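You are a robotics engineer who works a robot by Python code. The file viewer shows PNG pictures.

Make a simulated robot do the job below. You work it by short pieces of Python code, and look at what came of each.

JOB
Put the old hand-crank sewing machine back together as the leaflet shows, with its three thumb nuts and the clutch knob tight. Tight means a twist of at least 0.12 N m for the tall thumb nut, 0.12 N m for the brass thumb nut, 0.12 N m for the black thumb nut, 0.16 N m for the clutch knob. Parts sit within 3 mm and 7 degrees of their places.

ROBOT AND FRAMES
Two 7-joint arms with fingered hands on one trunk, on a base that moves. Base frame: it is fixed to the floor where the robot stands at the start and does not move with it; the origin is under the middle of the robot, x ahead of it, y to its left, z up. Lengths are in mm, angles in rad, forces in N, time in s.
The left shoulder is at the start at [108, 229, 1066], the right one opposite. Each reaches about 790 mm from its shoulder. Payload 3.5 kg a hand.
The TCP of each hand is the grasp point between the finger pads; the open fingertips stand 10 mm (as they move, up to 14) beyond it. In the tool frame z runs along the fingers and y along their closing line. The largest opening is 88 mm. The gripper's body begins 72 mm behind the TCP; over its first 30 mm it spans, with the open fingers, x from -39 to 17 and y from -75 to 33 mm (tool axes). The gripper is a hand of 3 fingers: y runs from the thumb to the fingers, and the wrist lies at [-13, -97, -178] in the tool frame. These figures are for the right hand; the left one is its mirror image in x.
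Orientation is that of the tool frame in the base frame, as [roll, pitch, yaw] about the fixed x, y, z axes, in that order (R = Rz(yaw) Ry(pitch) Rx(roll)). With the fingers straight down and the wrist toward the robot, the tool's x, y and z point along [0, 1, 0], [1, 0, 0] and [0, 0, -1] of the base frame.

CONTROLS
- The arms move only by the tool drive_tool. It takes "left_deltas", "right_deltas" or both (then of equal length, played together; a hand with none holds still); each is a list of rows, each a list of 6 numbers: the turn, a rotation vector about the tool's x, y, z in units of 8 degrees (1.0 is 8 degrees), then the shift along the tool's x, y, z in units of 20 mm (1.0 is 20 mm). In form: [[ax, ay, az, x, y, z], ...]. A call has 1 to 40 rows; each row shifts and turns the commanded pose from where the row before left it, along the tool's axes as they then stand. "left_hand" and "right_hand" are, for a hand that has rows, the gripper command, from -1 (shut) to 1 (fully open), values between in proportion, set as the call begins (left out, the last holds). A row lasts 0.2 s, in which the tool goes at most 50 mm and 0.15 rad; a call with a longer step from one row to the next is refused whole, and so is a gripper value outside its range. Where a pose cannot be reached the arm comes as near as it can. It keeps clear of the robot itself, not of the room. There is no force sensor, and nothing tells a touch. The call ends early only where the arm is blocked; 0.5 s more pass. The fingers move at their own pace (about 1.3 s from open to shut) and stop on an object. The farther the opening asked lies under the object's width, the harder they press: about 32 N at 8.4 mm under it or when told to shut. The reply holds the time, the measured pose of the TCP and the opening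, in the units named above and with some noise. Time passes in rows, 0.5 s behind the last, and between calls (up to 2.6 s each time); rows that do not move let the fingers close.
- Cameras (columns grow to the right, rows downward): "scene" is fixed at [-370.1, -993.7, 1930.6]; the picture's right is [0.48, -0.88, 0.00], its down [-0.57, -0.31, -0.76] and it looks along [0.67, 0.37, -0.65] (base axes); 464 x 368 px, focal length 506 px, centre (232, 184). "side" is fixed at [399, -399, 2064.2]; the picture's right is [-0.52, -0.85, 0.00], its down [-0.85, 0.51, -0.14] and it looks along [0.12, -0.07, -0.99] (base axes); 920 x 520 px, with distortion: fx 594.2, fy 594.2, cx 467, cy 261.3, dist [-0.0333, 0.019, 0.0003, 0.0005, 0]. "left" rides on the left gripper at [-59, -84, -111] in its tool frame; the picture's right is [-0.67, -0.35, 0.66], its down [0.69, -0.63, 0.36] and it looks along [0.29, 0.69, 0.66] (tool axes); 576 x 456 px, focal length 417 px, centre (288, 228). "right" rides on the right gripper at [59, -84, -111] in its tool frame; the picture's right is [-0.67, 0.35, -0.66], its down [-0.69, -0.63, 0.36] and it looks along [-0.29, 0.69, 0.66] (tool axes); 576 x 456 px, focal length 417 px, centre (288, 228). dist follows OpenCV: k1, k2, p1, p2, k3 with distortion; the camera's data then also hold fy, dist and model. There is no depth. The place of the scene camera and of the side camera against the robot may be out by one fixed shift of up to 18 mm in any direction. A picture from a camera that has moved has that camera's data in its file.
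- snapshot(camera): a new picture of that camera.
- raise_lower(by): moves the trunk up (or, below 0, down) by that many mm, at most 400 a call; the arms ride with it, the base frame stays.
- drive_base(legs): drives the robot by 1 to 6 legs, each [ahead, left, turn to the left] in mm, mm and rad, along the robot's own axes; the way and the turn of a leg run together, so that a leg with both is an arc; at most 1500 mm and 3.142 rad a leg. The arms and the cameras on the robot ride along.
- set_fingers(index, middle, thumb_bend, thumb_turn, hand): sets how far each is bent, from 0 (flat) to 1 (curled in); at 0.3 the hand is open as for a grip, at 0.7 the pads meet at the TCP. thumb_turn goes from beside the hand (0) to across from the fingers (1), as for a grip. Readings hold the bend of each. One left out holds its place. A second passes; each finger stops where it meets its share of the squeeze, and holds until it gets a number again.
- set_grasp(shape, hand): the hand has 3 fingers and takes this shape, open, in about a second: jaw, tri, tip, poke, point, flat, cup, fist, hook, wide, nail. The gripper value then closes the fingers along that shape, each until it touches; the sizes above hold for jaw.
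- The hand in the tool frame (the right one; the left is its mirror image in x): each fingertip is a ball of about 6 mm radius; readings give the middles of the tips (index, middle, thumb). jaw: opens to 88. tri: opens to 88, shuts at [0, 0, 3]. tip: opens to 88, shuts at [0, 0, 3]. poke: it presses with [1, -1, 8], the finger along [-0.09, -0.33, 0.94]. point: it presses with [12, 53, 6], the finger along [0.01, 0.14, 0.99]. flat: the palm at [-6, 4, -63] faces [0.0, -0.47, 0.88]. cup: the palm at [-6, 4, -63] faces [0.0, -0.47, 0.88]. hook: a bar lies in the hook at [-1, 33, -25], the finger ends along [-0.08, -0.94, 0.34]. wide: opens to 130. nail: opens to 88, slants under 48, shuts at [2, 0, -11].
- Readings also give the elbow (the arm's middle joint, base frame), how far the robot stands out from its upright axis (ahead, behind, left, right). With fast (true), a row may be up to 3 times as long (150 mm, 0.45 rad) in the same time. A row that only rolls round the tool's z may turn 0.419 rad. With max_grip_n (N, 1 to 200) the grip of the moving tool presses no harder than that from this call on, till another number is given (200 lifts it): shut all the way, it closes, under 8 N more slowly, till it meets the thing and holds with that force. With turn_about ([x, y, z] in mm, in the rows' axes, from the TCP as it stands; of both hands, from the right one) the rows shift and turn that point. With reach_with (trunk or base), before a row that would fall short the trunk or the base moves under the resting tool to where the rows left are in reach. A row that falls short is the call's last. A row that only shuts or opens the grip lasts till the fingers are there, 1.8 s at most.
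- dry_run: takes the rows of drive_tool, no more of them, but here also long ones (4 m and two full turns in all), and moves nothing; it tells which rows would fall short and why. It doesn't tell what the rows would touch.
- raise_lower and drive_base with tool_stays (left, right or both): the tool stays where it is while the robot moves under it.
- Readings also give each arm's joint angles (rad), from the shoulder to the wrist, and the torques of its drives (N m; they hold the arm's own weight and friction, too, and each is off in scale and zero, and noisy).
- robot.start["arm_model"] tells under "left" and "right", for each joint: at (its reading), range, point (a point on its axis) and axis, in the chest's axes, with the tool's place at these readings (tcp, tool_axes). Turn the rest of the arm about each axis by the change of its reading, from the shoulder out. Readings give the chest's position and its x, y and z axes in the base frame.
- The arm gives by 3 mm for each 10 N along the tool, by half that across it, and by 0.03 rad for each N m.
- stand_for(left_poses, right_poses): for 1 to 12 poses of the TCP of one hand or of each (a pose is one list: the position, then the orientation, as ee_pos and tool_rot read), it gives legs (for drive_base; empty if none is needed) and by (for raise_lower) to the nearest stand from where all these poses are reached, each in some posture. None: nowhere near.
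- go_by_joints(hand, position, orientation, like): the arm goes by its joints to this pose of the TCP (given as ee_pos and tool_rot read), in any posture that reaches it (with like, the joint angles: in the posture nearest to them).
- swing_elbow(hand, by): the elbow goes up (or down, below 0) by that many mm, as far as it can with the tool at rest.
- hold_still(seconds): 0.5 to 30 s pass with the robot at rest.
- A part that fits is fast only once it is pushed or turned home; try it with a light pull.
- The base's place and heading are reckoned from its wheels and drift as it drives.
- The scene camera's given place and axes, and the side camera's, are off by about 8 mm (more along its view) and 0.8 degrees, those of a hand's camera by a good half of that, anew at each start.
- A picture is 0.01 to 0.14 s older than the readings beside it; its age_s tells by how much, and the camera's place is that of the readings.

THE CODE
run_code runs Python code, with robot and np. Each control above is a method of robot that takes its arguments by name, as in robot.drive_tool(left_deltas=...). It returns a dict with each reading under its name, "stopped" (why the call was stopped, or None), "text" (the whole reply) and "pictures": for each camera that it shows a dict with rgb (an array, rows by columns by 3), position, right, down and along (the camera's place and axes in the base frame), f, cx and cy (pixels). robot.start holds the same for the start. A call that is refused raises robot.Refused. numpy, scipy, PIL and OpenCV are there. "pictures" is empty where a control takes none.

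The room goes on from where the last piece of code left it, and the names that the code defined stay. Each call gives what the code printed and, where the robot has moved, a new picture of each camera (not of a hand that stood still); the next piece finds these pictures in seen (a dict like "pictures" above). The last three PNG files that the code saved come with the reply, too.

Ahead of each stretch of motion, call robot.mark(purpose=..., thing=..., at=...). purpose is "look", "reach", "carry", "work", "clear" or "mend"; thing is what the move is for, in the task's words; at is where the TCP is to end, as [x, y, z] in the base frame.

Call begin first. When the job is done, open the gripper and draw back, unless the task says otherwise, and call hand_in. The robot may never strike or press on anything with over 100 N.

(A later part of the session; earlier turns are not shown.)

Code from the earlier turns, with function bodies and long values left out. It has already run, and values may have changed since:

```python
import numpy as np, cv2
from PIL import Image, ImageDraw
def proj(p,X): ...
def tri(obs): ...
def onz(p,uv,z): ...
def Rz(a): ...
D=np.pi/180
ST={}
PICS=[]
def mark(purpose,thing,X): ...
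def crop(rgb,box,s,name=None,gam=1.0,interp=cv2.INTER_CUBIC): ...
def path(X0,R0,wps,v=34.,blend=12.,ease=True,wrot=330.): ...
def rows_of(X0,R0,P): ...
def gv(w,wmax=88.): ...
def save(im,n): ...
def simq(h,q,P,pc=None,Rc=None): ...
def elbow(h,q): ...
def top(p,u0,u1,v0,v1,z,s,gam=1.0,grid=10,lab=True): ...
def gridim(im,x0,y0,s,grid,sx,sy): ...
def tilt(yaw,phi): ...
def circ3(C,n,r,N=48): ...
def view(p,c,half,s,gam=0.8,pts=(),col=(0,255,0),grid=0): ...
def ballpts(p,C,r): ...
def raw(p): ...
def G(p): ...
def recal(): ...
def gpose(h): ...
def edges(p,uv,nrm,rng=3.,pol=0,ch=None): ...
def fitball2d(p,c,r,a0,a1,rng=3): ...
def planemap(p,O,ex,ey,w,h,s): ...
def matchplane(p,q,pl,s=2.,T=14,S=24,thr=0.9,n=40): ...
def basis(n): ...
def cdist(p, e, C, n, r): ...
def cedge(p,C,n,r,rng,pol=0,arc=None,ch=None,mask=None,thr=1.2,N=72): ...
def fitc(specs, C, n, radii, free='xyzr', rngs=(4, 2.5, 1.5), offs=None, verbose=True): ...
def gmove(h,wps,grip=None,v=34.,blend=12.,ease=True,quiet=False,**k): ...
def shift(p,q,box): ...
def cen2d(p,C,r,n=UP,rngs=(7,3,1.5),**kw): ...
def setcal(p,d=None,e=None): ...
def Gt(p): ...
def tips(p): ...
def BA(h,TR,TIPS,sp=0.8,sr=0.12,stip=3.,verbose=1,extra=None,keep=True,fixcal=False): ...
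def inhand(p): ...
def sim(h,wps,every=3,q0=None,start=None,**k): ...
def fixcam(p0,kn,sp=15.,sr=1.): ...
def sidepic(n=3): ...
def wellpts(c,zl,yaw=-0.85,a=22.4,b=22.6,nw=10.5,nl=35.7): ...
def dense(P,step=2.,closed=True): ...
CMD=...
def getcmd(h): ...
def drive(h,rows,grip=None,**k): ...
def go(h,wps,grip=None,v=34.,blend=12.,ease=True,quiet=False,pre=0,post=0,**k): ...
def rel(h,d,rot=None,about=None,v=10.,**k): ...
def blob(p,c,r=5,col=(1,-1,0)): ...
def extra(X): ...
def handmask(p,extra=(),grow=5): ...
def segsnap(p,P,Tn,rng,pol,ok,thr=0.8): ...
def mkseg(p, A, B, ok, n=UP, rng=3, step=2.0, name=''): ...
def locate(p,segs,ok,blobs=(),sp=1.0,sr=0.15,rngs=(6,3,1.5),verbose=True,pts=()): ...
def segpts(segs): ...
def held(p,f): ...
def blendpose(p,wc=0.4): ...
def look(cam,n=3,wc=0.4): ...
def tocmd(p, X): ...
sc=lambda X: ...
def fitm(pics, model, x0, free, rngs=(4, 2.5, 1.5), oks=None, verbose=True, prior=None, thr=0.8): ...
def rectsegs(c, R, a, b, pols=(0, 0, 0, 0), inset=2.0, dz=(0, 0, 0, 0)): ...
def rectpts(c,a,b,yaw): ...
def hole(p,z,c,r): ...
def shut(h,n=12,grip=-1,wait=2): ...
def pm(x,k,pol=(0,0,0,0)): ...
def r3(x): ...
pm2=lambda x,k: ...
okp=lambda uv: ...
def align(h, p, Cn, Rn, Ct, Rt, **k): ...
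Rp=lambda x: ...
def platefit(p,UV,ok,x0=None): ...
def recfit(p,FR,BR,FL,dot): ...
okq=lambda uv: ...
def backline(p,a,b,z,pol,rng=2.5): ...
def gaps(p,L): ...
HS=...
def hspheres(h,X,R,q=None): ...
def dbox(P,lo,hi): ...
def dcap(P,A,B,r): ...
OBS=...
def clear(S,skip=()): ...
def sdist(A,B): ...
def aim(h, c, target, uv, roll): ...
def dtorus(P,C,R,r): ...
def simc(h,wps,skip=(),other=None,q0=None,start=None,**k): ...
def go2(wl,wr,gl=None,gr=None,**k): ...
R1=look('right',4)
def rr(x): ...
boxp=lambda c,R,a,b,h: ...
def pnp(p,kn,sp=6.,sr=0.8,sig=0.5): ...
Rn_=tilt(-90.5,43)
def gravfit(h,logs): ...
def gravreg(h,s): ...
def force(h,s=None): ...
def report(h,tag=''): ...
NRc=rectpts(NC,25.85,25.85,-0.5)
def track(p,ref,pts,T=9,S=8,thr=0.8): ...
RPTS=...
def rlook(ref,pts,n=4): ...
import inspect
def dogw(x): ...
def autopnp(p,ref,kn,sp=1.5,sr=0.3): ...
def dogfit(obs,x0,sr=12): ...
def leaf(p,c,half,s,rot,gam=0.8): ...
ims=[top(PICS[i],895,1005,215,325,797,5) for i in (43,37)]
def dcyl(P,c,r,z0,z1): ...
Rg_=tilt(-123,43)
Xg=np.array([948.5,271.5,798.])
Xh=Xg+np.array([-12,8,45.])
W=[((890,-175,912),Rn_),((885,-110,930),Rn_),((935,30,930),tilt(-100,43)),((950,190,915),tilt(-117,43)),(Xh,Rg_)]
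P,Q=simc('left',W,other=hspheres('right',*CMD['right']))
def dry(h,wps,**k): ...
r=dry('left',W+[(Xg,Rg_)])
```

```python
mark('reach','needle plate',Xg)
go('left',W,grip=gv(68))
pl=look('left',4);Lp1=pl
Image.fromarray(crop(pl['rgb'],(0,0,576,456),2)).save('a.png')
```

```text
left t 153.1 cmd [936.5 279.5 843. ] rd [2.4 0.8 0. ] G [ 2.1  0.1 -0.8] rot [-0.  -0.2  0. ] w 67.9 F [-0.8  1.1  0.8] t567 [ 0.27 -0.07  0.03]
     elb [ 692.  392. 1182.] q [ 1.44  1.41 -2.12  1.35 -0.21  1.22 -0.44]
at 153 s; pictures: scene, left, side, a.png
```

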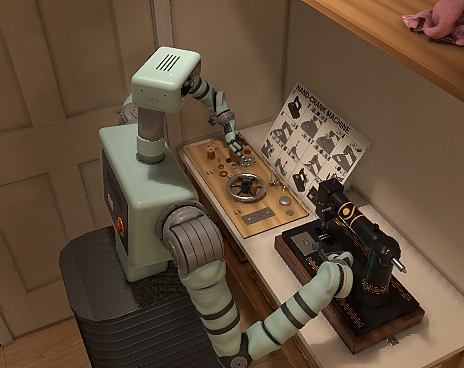

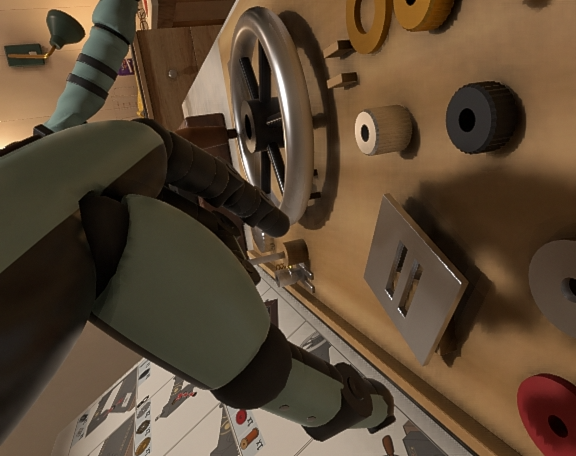

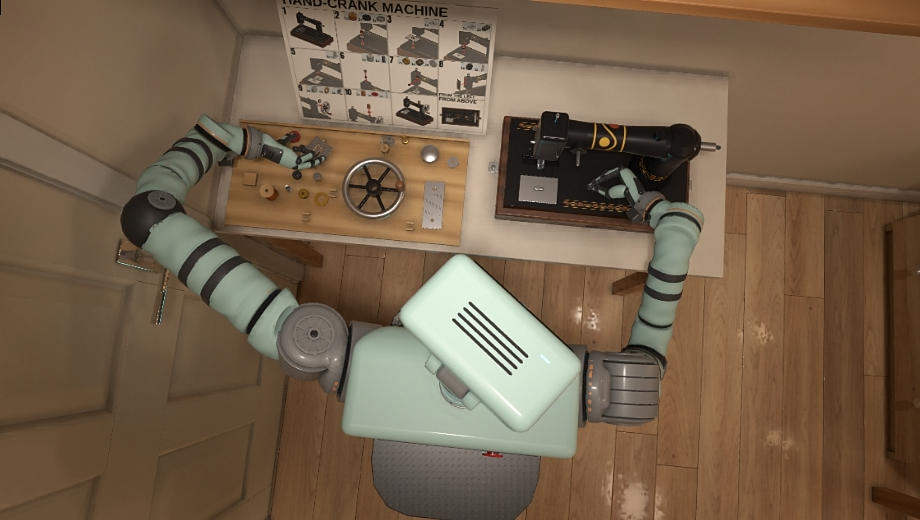

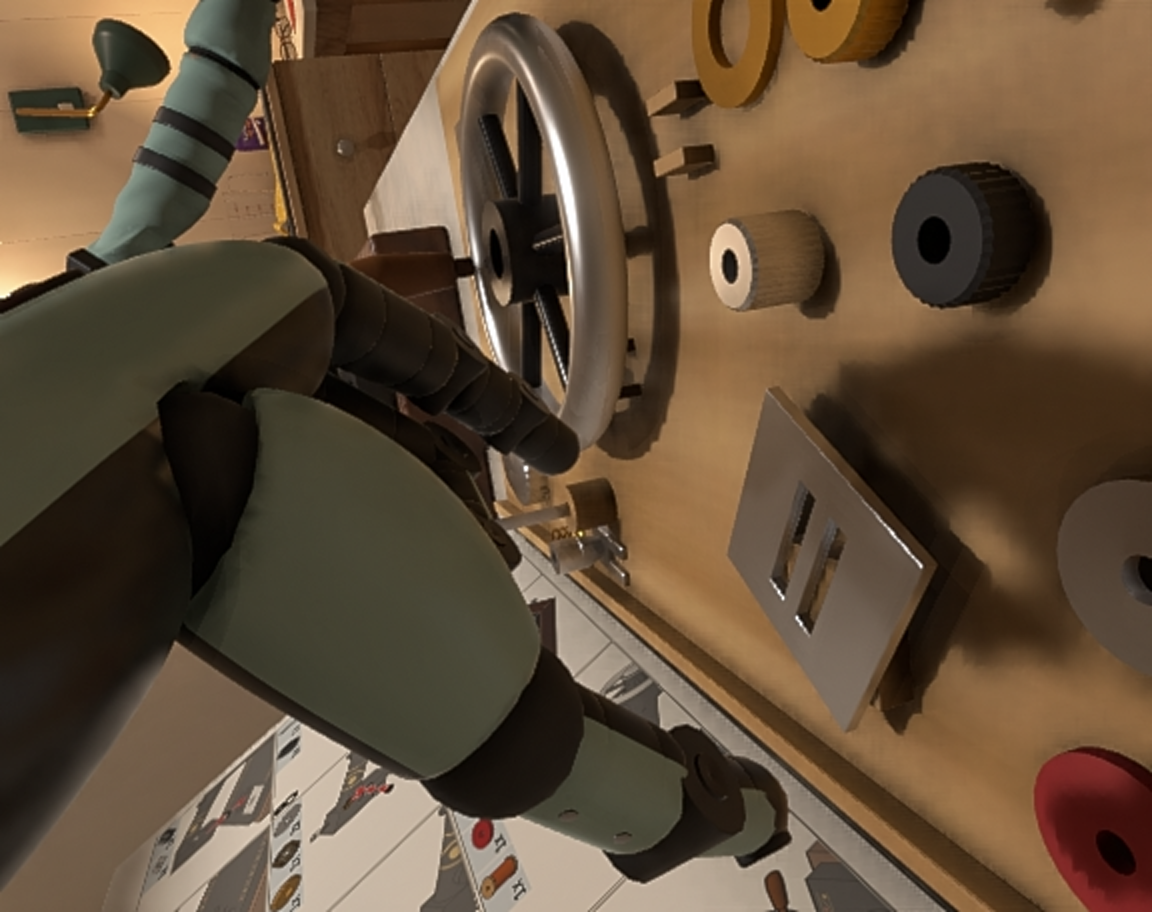

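```python
p=Lp1
Image.fromarray(view(p,(420,280),(70,95),5,gam=0.7)).save('a.png')
a=view(PICS[43],(548,265),(28,70),6,gam=0.7);b=view(PICS[4],(548,320),(28,70),6,gam=0.7)
Image.fromarray(np.hstack([a,b])).save('b.png')
```

```text
at 153 s; pictures: a.png, b.png
```

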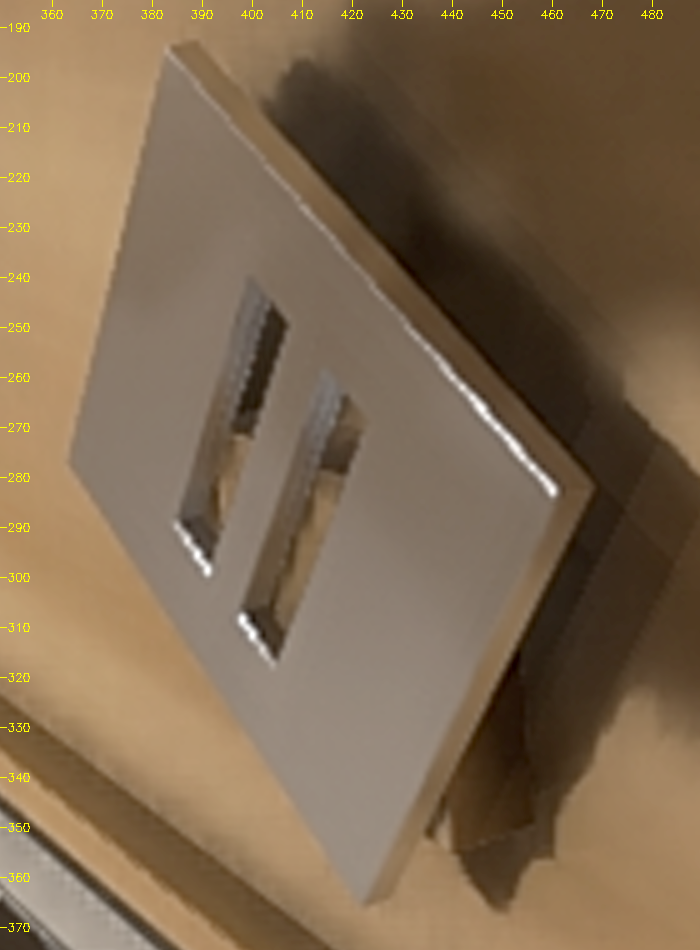

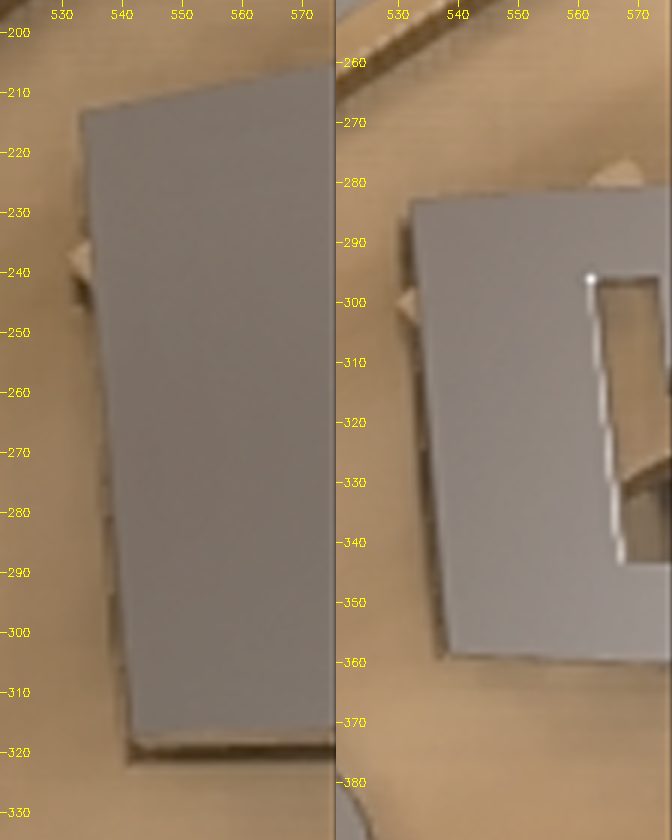

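```python
print('BL',tri([(p,(421.5,365.8)),(PICS[43],(533.2,213.3)),(PICS[4],(532,283))]))
print('FL',tri([(p,(461.3,283.5)),(PICS[43],(541.8,317.3)),(PICS[4],(538,358.5))]))
print('blk',tri([(p,(441,354.5)),(PICS[43],(530.8,237.5)),(PICS[4],(529.5,300))]))
for z in (797,798,799):
    Q=np.array([onz(p,uv,z) for uv in[(461.3,283.5),(421.5,365.8),(363.3,277),(383,194)]])
    print(z,Q.mean(0),[round(np.linalg.norm(Q[i]-Q[i-1]),1) for i in range(4)])
def npm(x,k):
    R=Rp(x);return rectsegs(x[:3],R,x[6],x[7],pols=(None,0,0,None),inset=3)+rectsegs(x[:3],R,x[6],x[7],pols=(0,None,None,0),inset=3,dz=(-x[8],0,0,-x[8]))
```

```text
BL (array([981.11, 277.53, 799.33]), array([0.15, 0.1 , 0.19]))
FL (array([939.41, 304.55, 798.94]), array([0.22, 0.09, 0.3 ]))
blk (array([973.76, 285.81, 795.72]), array([0.28, 0.07, 0.28]))
797 [947.88 266.66 797.  ] [np.float64(51.2), np.float64(51.5), np.float64(50.9), np.float64(51.3)]
798 [947.22 268.29 798.  ] [np.float64(50.6), np.float64(51.0), np.float64(50.4), np.float64(50.7)]
799 [946.56 269.92 799.  ] [np.float64(50.0), np.float64(50.4), np.float64(49.8), np.float64(50.1)]
at 153 s; pictures: none, as the robot has not moved
```

```python
z=799.1
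Q=np.array([onz(p,uv,z) for uv in[(461.3,283.5),(421.5,365.8),(363.3,277),(383,194)]])
c=Q.mean(0);e1=(Q[1]-Q[0]+Q[2]-Q[3]);e2=(Q[0]-Q[3]+Q[1]-Q[2]);yaw=(np.arctan2(e1[1],e1[0])+np.arctan2(-e2[0],e2[1]))/2/D;print(c,yaw)
Rq=Rz(yaw*D)
for uv in [(399.5,240),(407,249),(391.5,299.5),(384.5,289),(414.5,258),(423,268),(404.5,317.5),(397,307.5)]:
    print(uv,Rq.T@(onz(p,uv,z)-c))
print('thick',[ (zz,np.round(proj(p,Q[0]-[0,0,zz]),1)) for zz in (2,2.5,3)])
for uv,zz in [((441,354.5),796.1),((456,350),789.2),((487,295),789.2),((467,268),789.2),((436,352),796.1)]: print(uv,Rq.T@(onz(p,uv,zz)-c))
print(Rq.T@(onz(PICS[4],(567,276),796.1)-c))
Image.fromarray(top(p,895,1005,215,325,789.2,8,gam=0.6)).save('a.png')
NPc,NPy=c,yaw
print(Gt(p)[0]-CMD['left'][0],ST['left_fingertips'])
```

```text
[946.5  270.08 799.1 ] -33.12546747522254
(399.5, 240) [-14.62  -8.14   0.  ]
(407, 249) [-14.71  -2.75   0.  ]
(391.5, 299.5) [15.4 -2.3  0. ]
(384.5, 289) [15.25 -8.32  0.  ]
(414.5, 258) [-14.8   2.4   0. ]
(423, 268) [-14.97   7.93   0.  ]
(404.5, 317.5) [15.    7.94  0.  ]
(397, 307.5) [15.4   2.21  0.  ]
thick [(2, array([466.4, 282. ])), (2.5, array([467.6, 281.7])), (3, array([468.9, 281.3]))]
(441, 354.5) [13.35 28.17 -3.  ]
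(456, 350) [13.59 28.32 -9.9 ]
(487, 295) [-19.56  28.42  -9.9 ]
(467, 268) [-21.22  17.26  -9.9 ]
(436, 352) [15.2  25.83 -3.  ]
[29.52  5.28 -3.  ]
[ 1.35  0.26 -0.25] [[-0.4, 40.4, 3.3], [7.7, -3.4, -40.4], [-0.2, -42.0, 3.1]]
at 153 s; pictures: a.png
```

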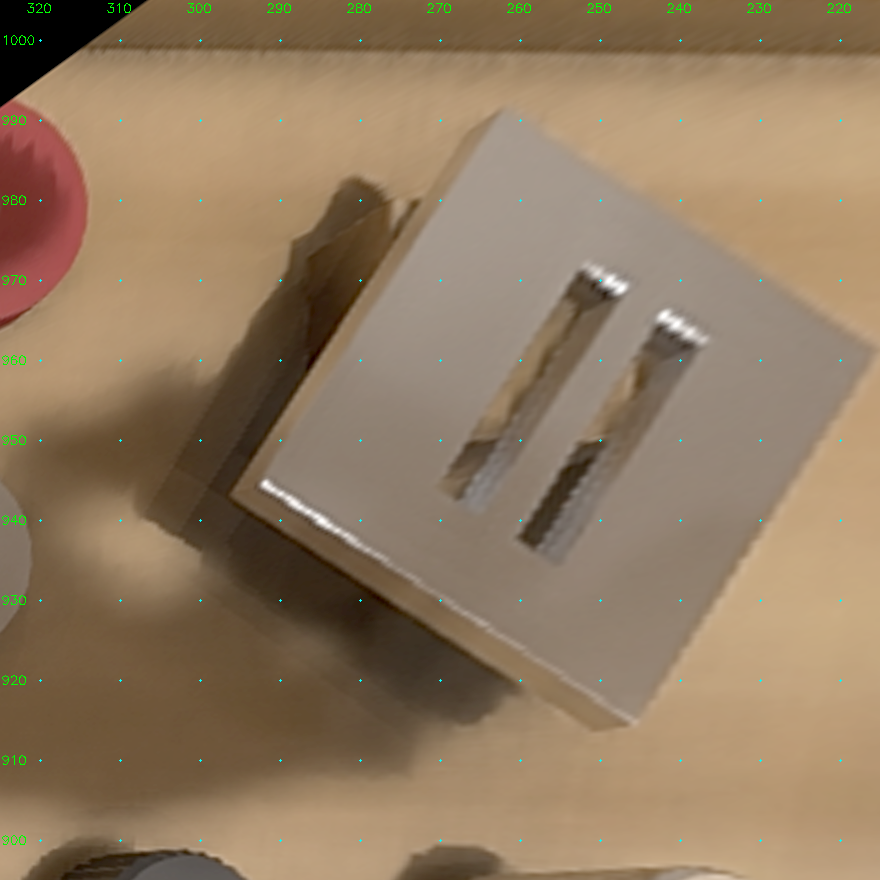

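```python
Rg_=tilt(NPy-90,43)
tc=NPc+Rq@np.array([1.5,0,-1.5])
Xg=tocmd(Lp1,tc-Rg_@np.array([-0.2,0.0,3.0]))
print(Xg)
mark('reach','needle plate',Xg)
go('left',[(Xg+[0,0,14],Rg_),(Xg,Rg_)],v=16,blend=5)
pl=look('left',4);Lp2=pl
print(tips(pl))
Qn=rectpts(NPc,25.05,25.05,NPy)
Image.fromarray(view(pl,(340,300),(110,130),3.5,gam=0.7,pts=[dense(Qn,3)])).save('a.png')
```

```text
[944.81 270.04 800.18]
left t 154.4 cmd [944.8 270.  800.2] rd [ 1.3 -0.6  0.9] G [ 1.1  0.2 -0.6] rot [-0.1 -0.2  0.1] w 67.9 F [-0.4  0.3  0.1] t567 [ 0.29 -0.08  0.02]
[array([925.11, 234.97, 797.61]), array([928.93, 284.75, 835.05]), array([970.07, 304.03, 797.89])]
at 154 s; pictures: scene, left, side, a.png
```

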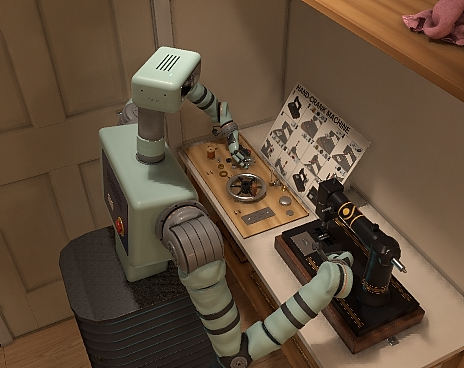

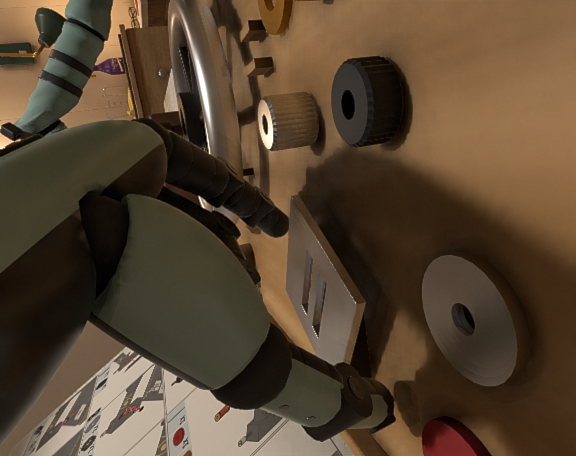

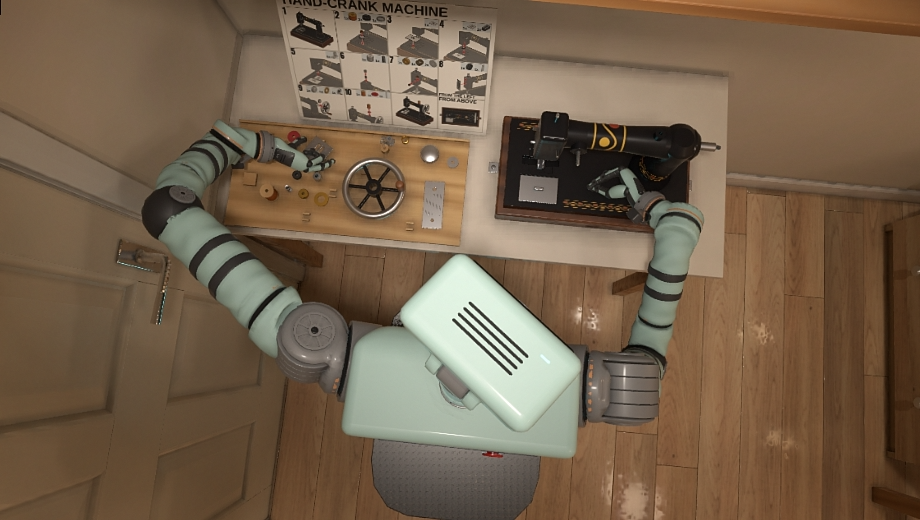

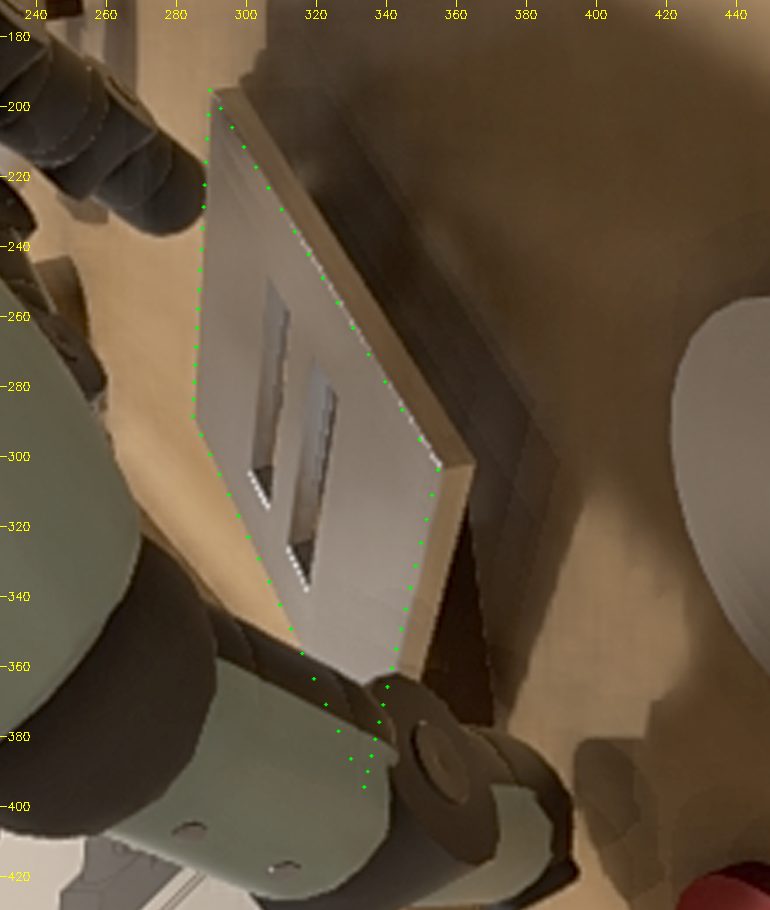

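```python
shut('left',12)
pl=look('left',4);Lp3=pl
print(tips(pl),force('left'))
Image.fromarray(view(pl,(340,300),(110,130),3.5,gam=0.7,pts=[dense(Qn,3)])).save('a.png')
```

```text
width 44.2 [[-0.1, 26.5, 3.3], [7.3, -2.9, -45.0], [0.5, -31.5, 3.6]] t 156.1
[array([932.9 , 246.46, 797.92]), array([925.76, 286.13, 838.26]), array([965.04, 294.74, 798.15])] (array([-0.6,  0.6,  0.5]), array([-0.69,  0.08, -0.06,  0.43,  0.26, -0.05, -0.  ]))
at 156 s; pictures: scene, left, side, a.png
```

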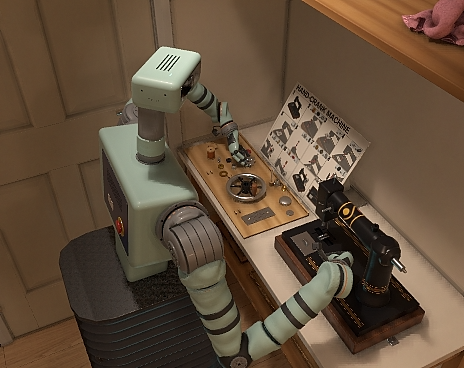

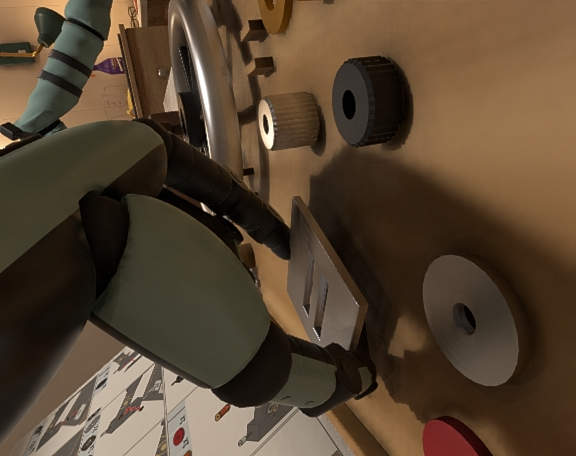

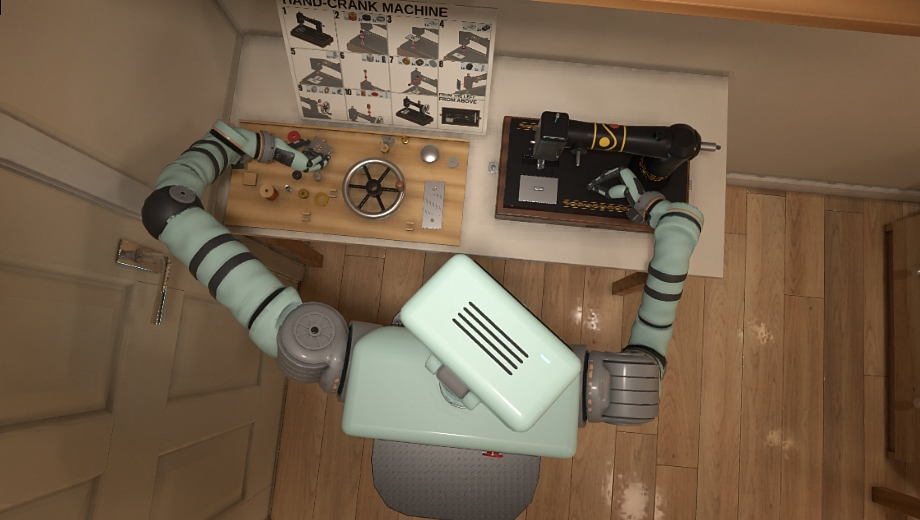

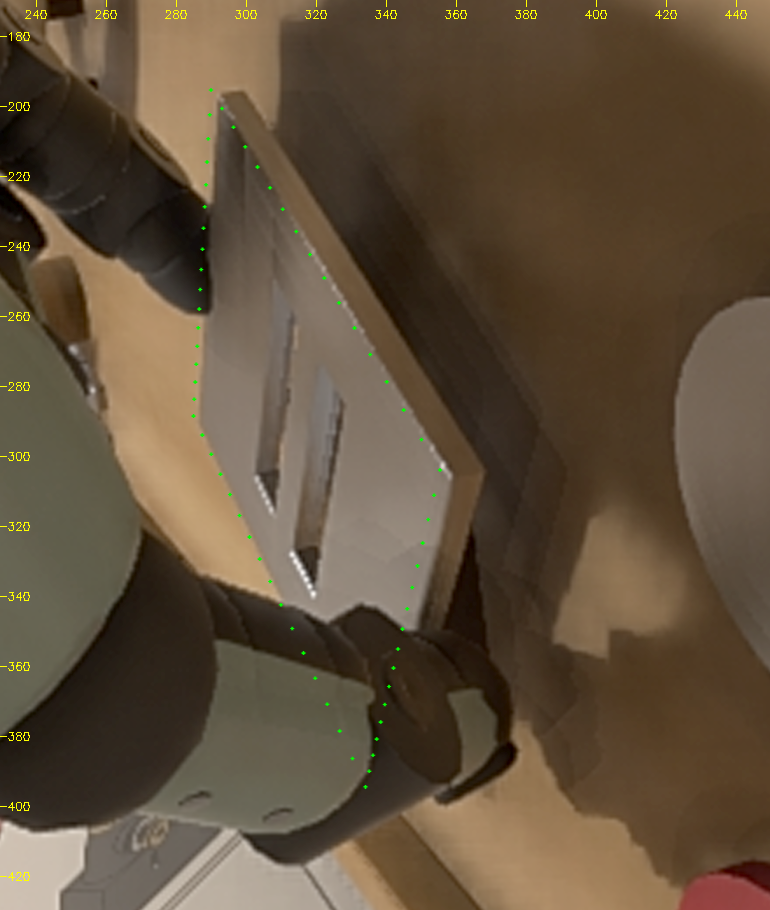

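```python
mark('carry','needle plate',(946,-218.5,857))
X,R=CMD['left']
go('left',[(X+[0,0,45],R)],v=12)
pl=look('left',4);Lp4=pl
Xt,Rt=Gt(pl);X3,R3=Gt(Lp3)
Qh=(Qn-X3)@R3
Image.fromarray(view(pl,(340,300),(110,130),3.5,gam=0.7,pts=[dense(Xt+Qh@Rt.T,3)])).save('a.png')
```

```text
left t 157.6 cmd [944.8 270.  845.2] rd [ 2.   0.2 -1.7] G [ 1.9 -0.2 -1.9] rot [ 0.1 -0.1  0.2] w 43.7 F [-0.9  1.3  0.4] t567 [ 0.28  0.07 -0.05]
     elb [ 697.  390. 1182.] q [ 1.47  1.4  -2.13  1.35 -0.2   1.2  -0.41]
at 158 s; pictures: scene, left, side, a.png
```

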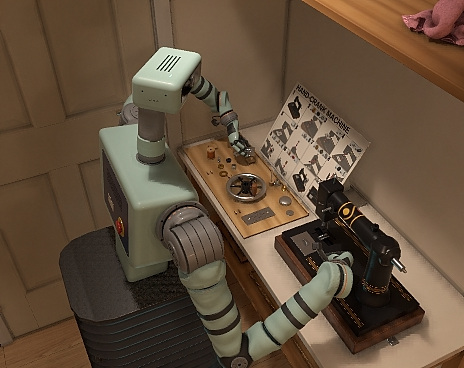

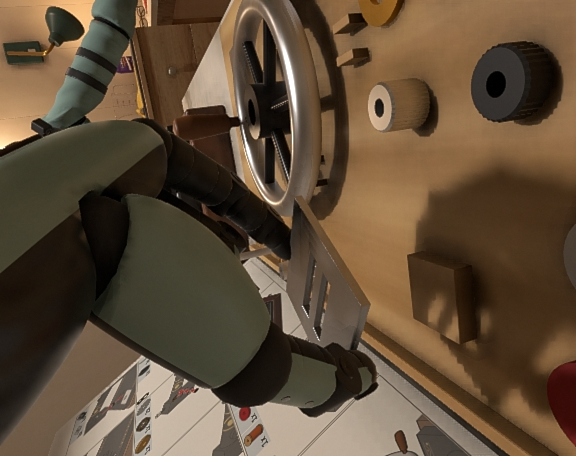

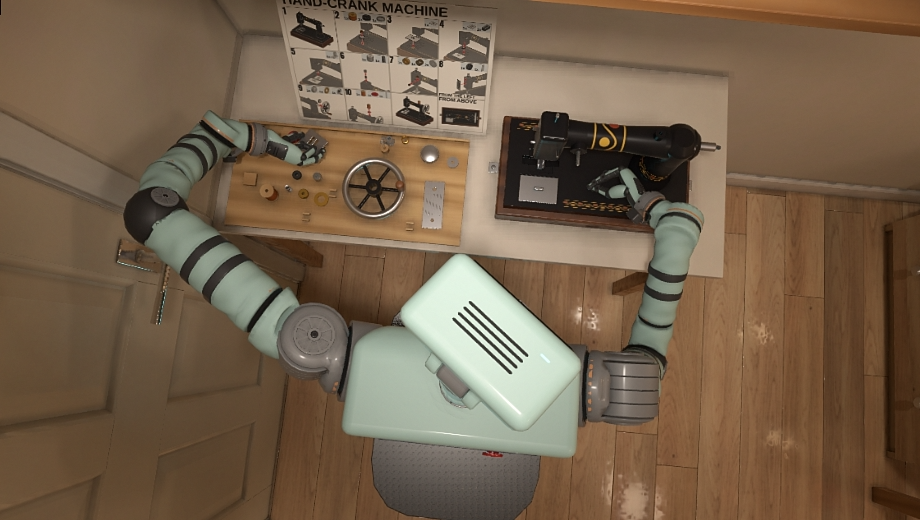

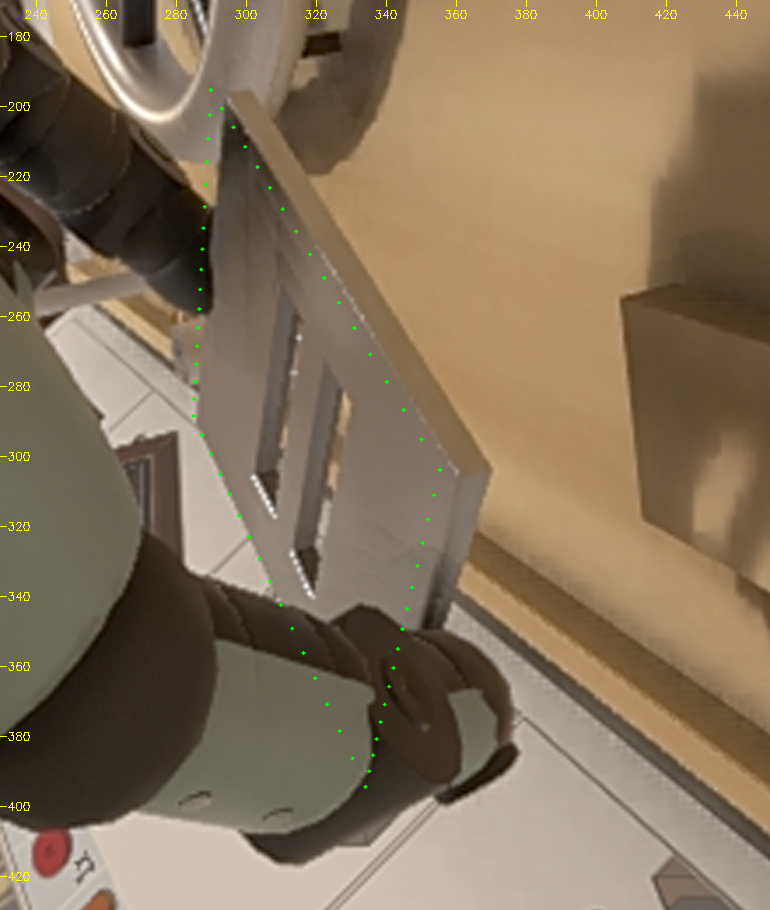

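```python
Rn2=Rz((-0.5-NPy)*D)@CMD['left'][1]
ph=R3.T@(NPc+Rq@np.array([0,1.5,0])-X3)   # plate top centre in hand
Xs=np.array([947.9,-218.5,854.15])-Rn2@ph-np.array([1.1,0.2,-2.0]);print(ph,Xs)
W=[((950,195,915),tilt(-117,43)),((935,30,930),tilt(-100,43)),((882,-110,928),Rn2),((885,-195,898),Rn2),((912,-218.5,877),Rn2),(Xs+[0,0,9],Rn2)]
P,Q=simc('left',W,other=hspheres('right',*CMD['right']),v=28)
for k in ('pbar','nbar','head','pin','crank','bed'):
    print(k,min(OBS[k](X+dense(Qh,3)@R.T).min() for X,R in P).round(1),min((OBS[k](hspheres('left',X,R)[:,:3])-HS[:,3]).min() for X,R in P).round(1))
```

```text
[-0.38 -2.22  1.45] [ 946.07 -220.91  857.47]
left rows 23 maxerr 0.2 dq 0.17 margin [1.18 0.81 0.39 0.23 2.26 1.69 2.11] q [ 1.61  0.41 -1.72  1.7   0.54 -0.84  0.77] elb [ 831.  136. 1131.]
   clear [(39.1, 'door', 12, 0), (5.9, 'bed', 0, 21), (38.6, 'head', 2, 17), (1.0, 'nbar', 5, 22)] other 47
pbar 14.7 13.2
nbar 22.5 1.0
head 37.9 3.7
pin 69.0 66.3
crank 74.9 82.3
bed 11.1 3.5
at 158 s; pictures: none, as the robot has not moved
```

```python
go('left',W,v=28)
pl=look('left',4);pr=rlook(R1,RPTS);Lp5=pl
Xt,Rt=Gt(pl)
Image.fromarray(view(pl,(340,290),(90,130),3.5,gam=0.6,pts=[dense(Xt+Qh@Rt.T,3),dense(NRc,3)])).save('a.png')
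Image.fromarray(view(pr,(160,225),(80,70),6,gam=0.6,pts=[dense(Xt+Qh@Rt.T,3),dense(NRc,3)])).save('b.png')
```

```text
left t 162.7 cmd [ 946.1 -220.9  866.5] rd [ 2.1 -1.2  0.2] G [ 3.1 -1.7 -1.6] rot [ 0.   0.1 -0.1] w 0.1 F [-0.  0. -0.] t567 [-0.09 -0.02  0.03]
     elb [ 832.  135. 1128.] q [ 1.61  0.42 -1.71  1.71  0.55 -0.85  0.76]
rlook n 10 de [ 1.07  0.56 -0.32 -0.09 -0.01  0.04] med 0.06
at 163 s; pictures: scene, left, side, a.png, b.png
```

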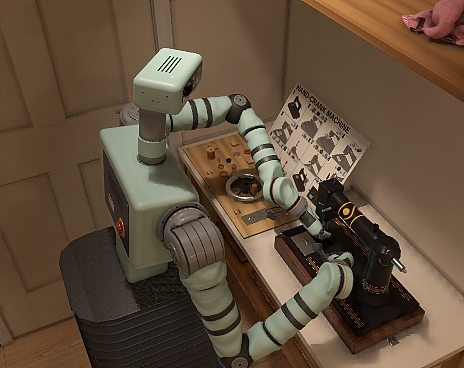

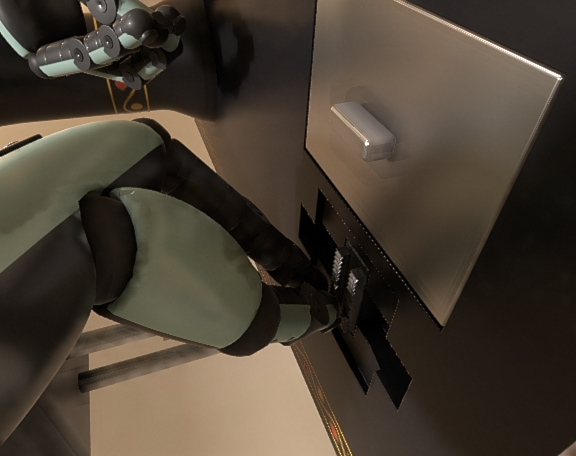

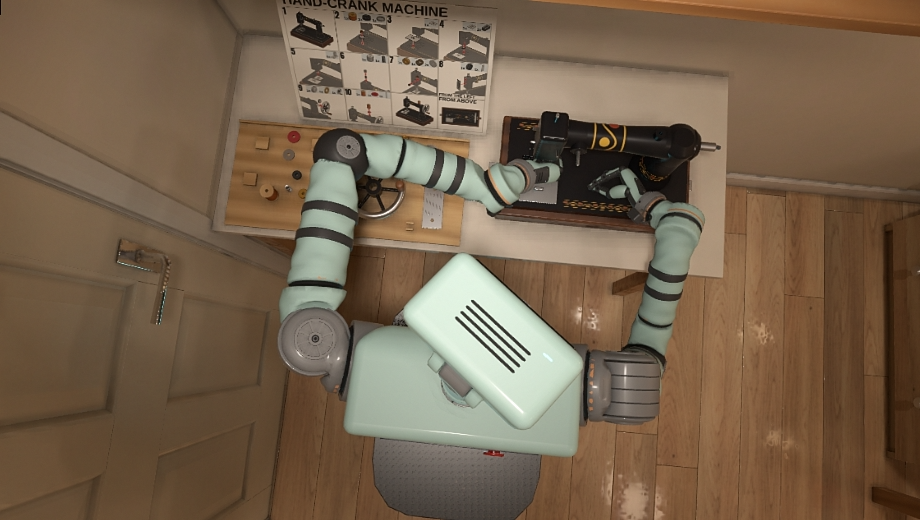

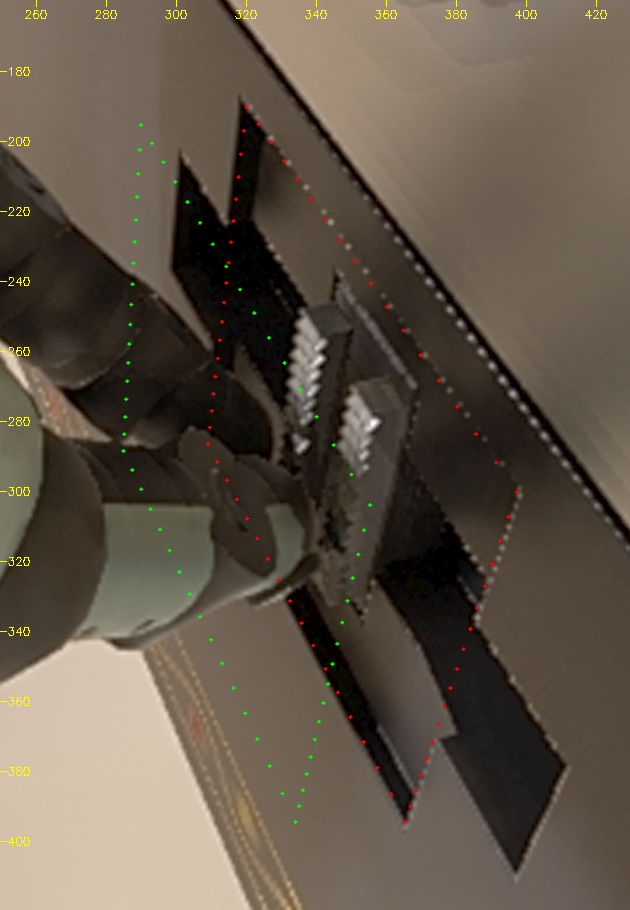

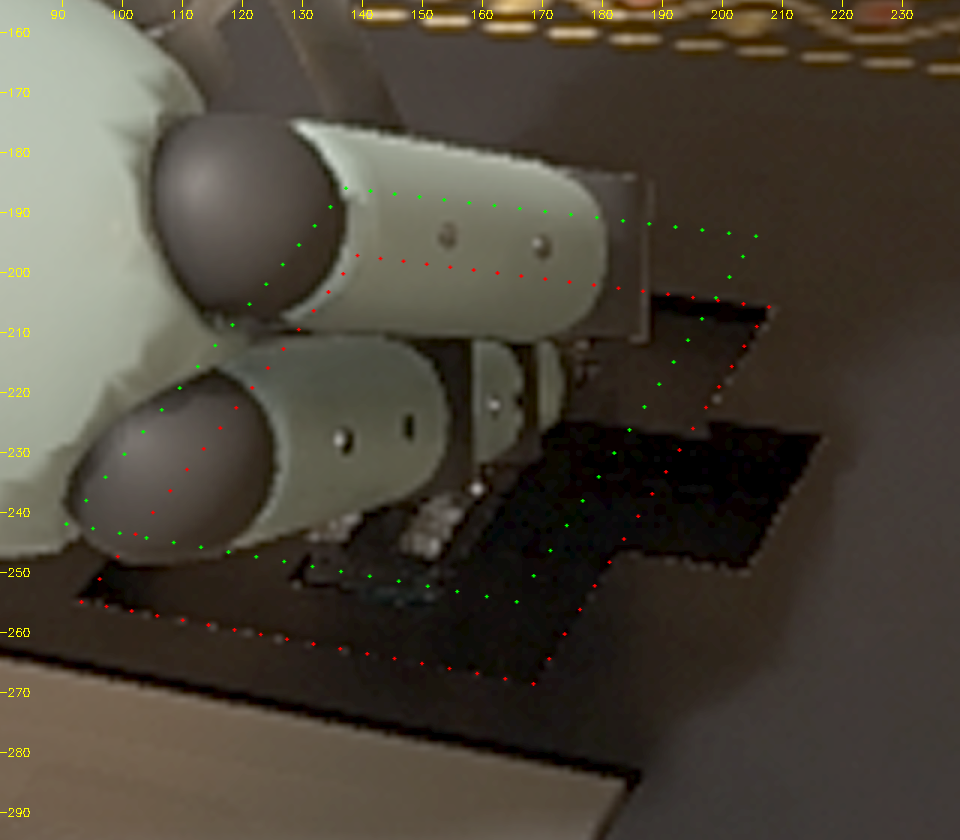

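```python
ps=sidepic(6);pc_=look('scene',6)
Image.fromarray(crop(ps['rgb'],(210,100,500,270),4)).save('a.png')
Image.fromarray(crop(pc_['rgb'],(170,120,350,270),6)).save('b.png')
Image.fromarray(crop(PICS[51]['rgb'],(210,100,500,270),4)).save('c.png')
```

```text
at 163 s; pictures: a.png, b.png, c.png
```

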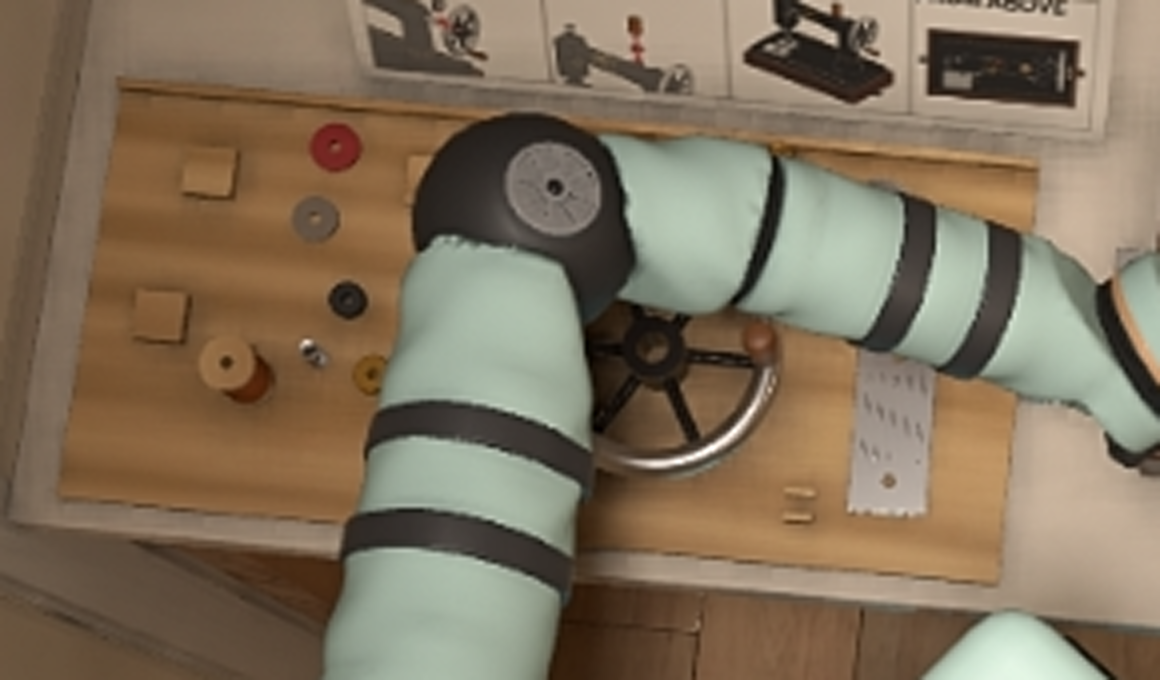

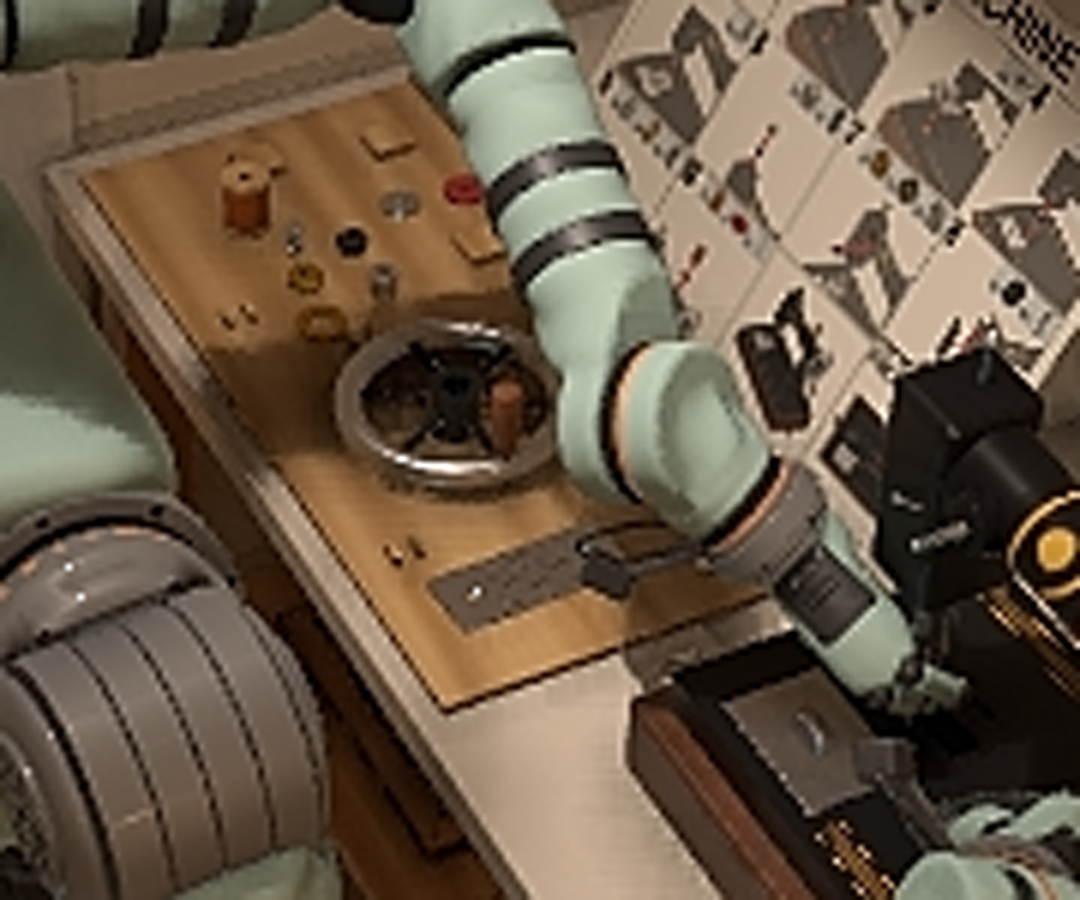

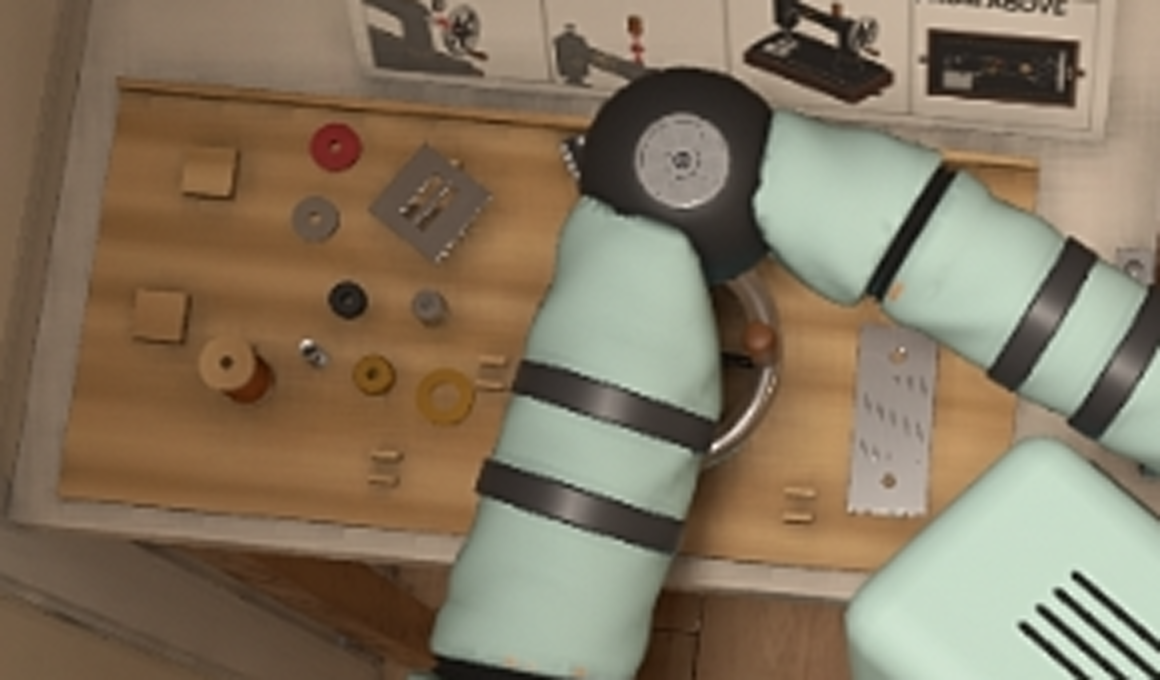

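```python
W=[((912,-218.5,879),Rn2),((885,-190,903),Rn2),((882,-110,935),Rn2),((925,30,945),tilt(-95,35)),((935,215,930),tilt(-100,25))]
P,Q=simc('left',W,other=hspheres('right',*CMD['right']))
mark('mend','needle plate',W[-1][0])
go('left',W,grip=gv(68))
pl=look('left',4);Lp6=pl
ps=sidepic(4)
Image.fromarray(crop(pl['rgb'],(0,0,576,456),2)).save('a.png')
Image.fromarray(crop(ps['rgb'],(260,100,520,260),4)).save('b.png')
```

```text
left rows 17 maxerr 0.2 dq 0.45 margin [0.77 0.82 0.03 0.21 2.12 1.75 2.12] q [ 2.12  1.48 -2.53  1.79 -0.24  0.71  0.55] elb [ 674.  378. 1279.]
   clear [(6.9, 'bed', 0, 0), (37.8, 'head', 2, 3)] other 47
left t 166.6 cmd [935. 215. 930.] rd [ 1.  -0.4 -0.3] G [ 2.2 -1.5 -1. ] rot [-0.1  0.   0. ] w 68.4 F [-1.3  2.8  3.2] t567 [0.15 0.06 0.03]
     elb [ 674.  379. 1281.] q [ 2.14  1.48 -2.55  1.8  -0.23  0.71  0.54]
at 167 s; pictures: scene, left, side, a.png, b.png
```

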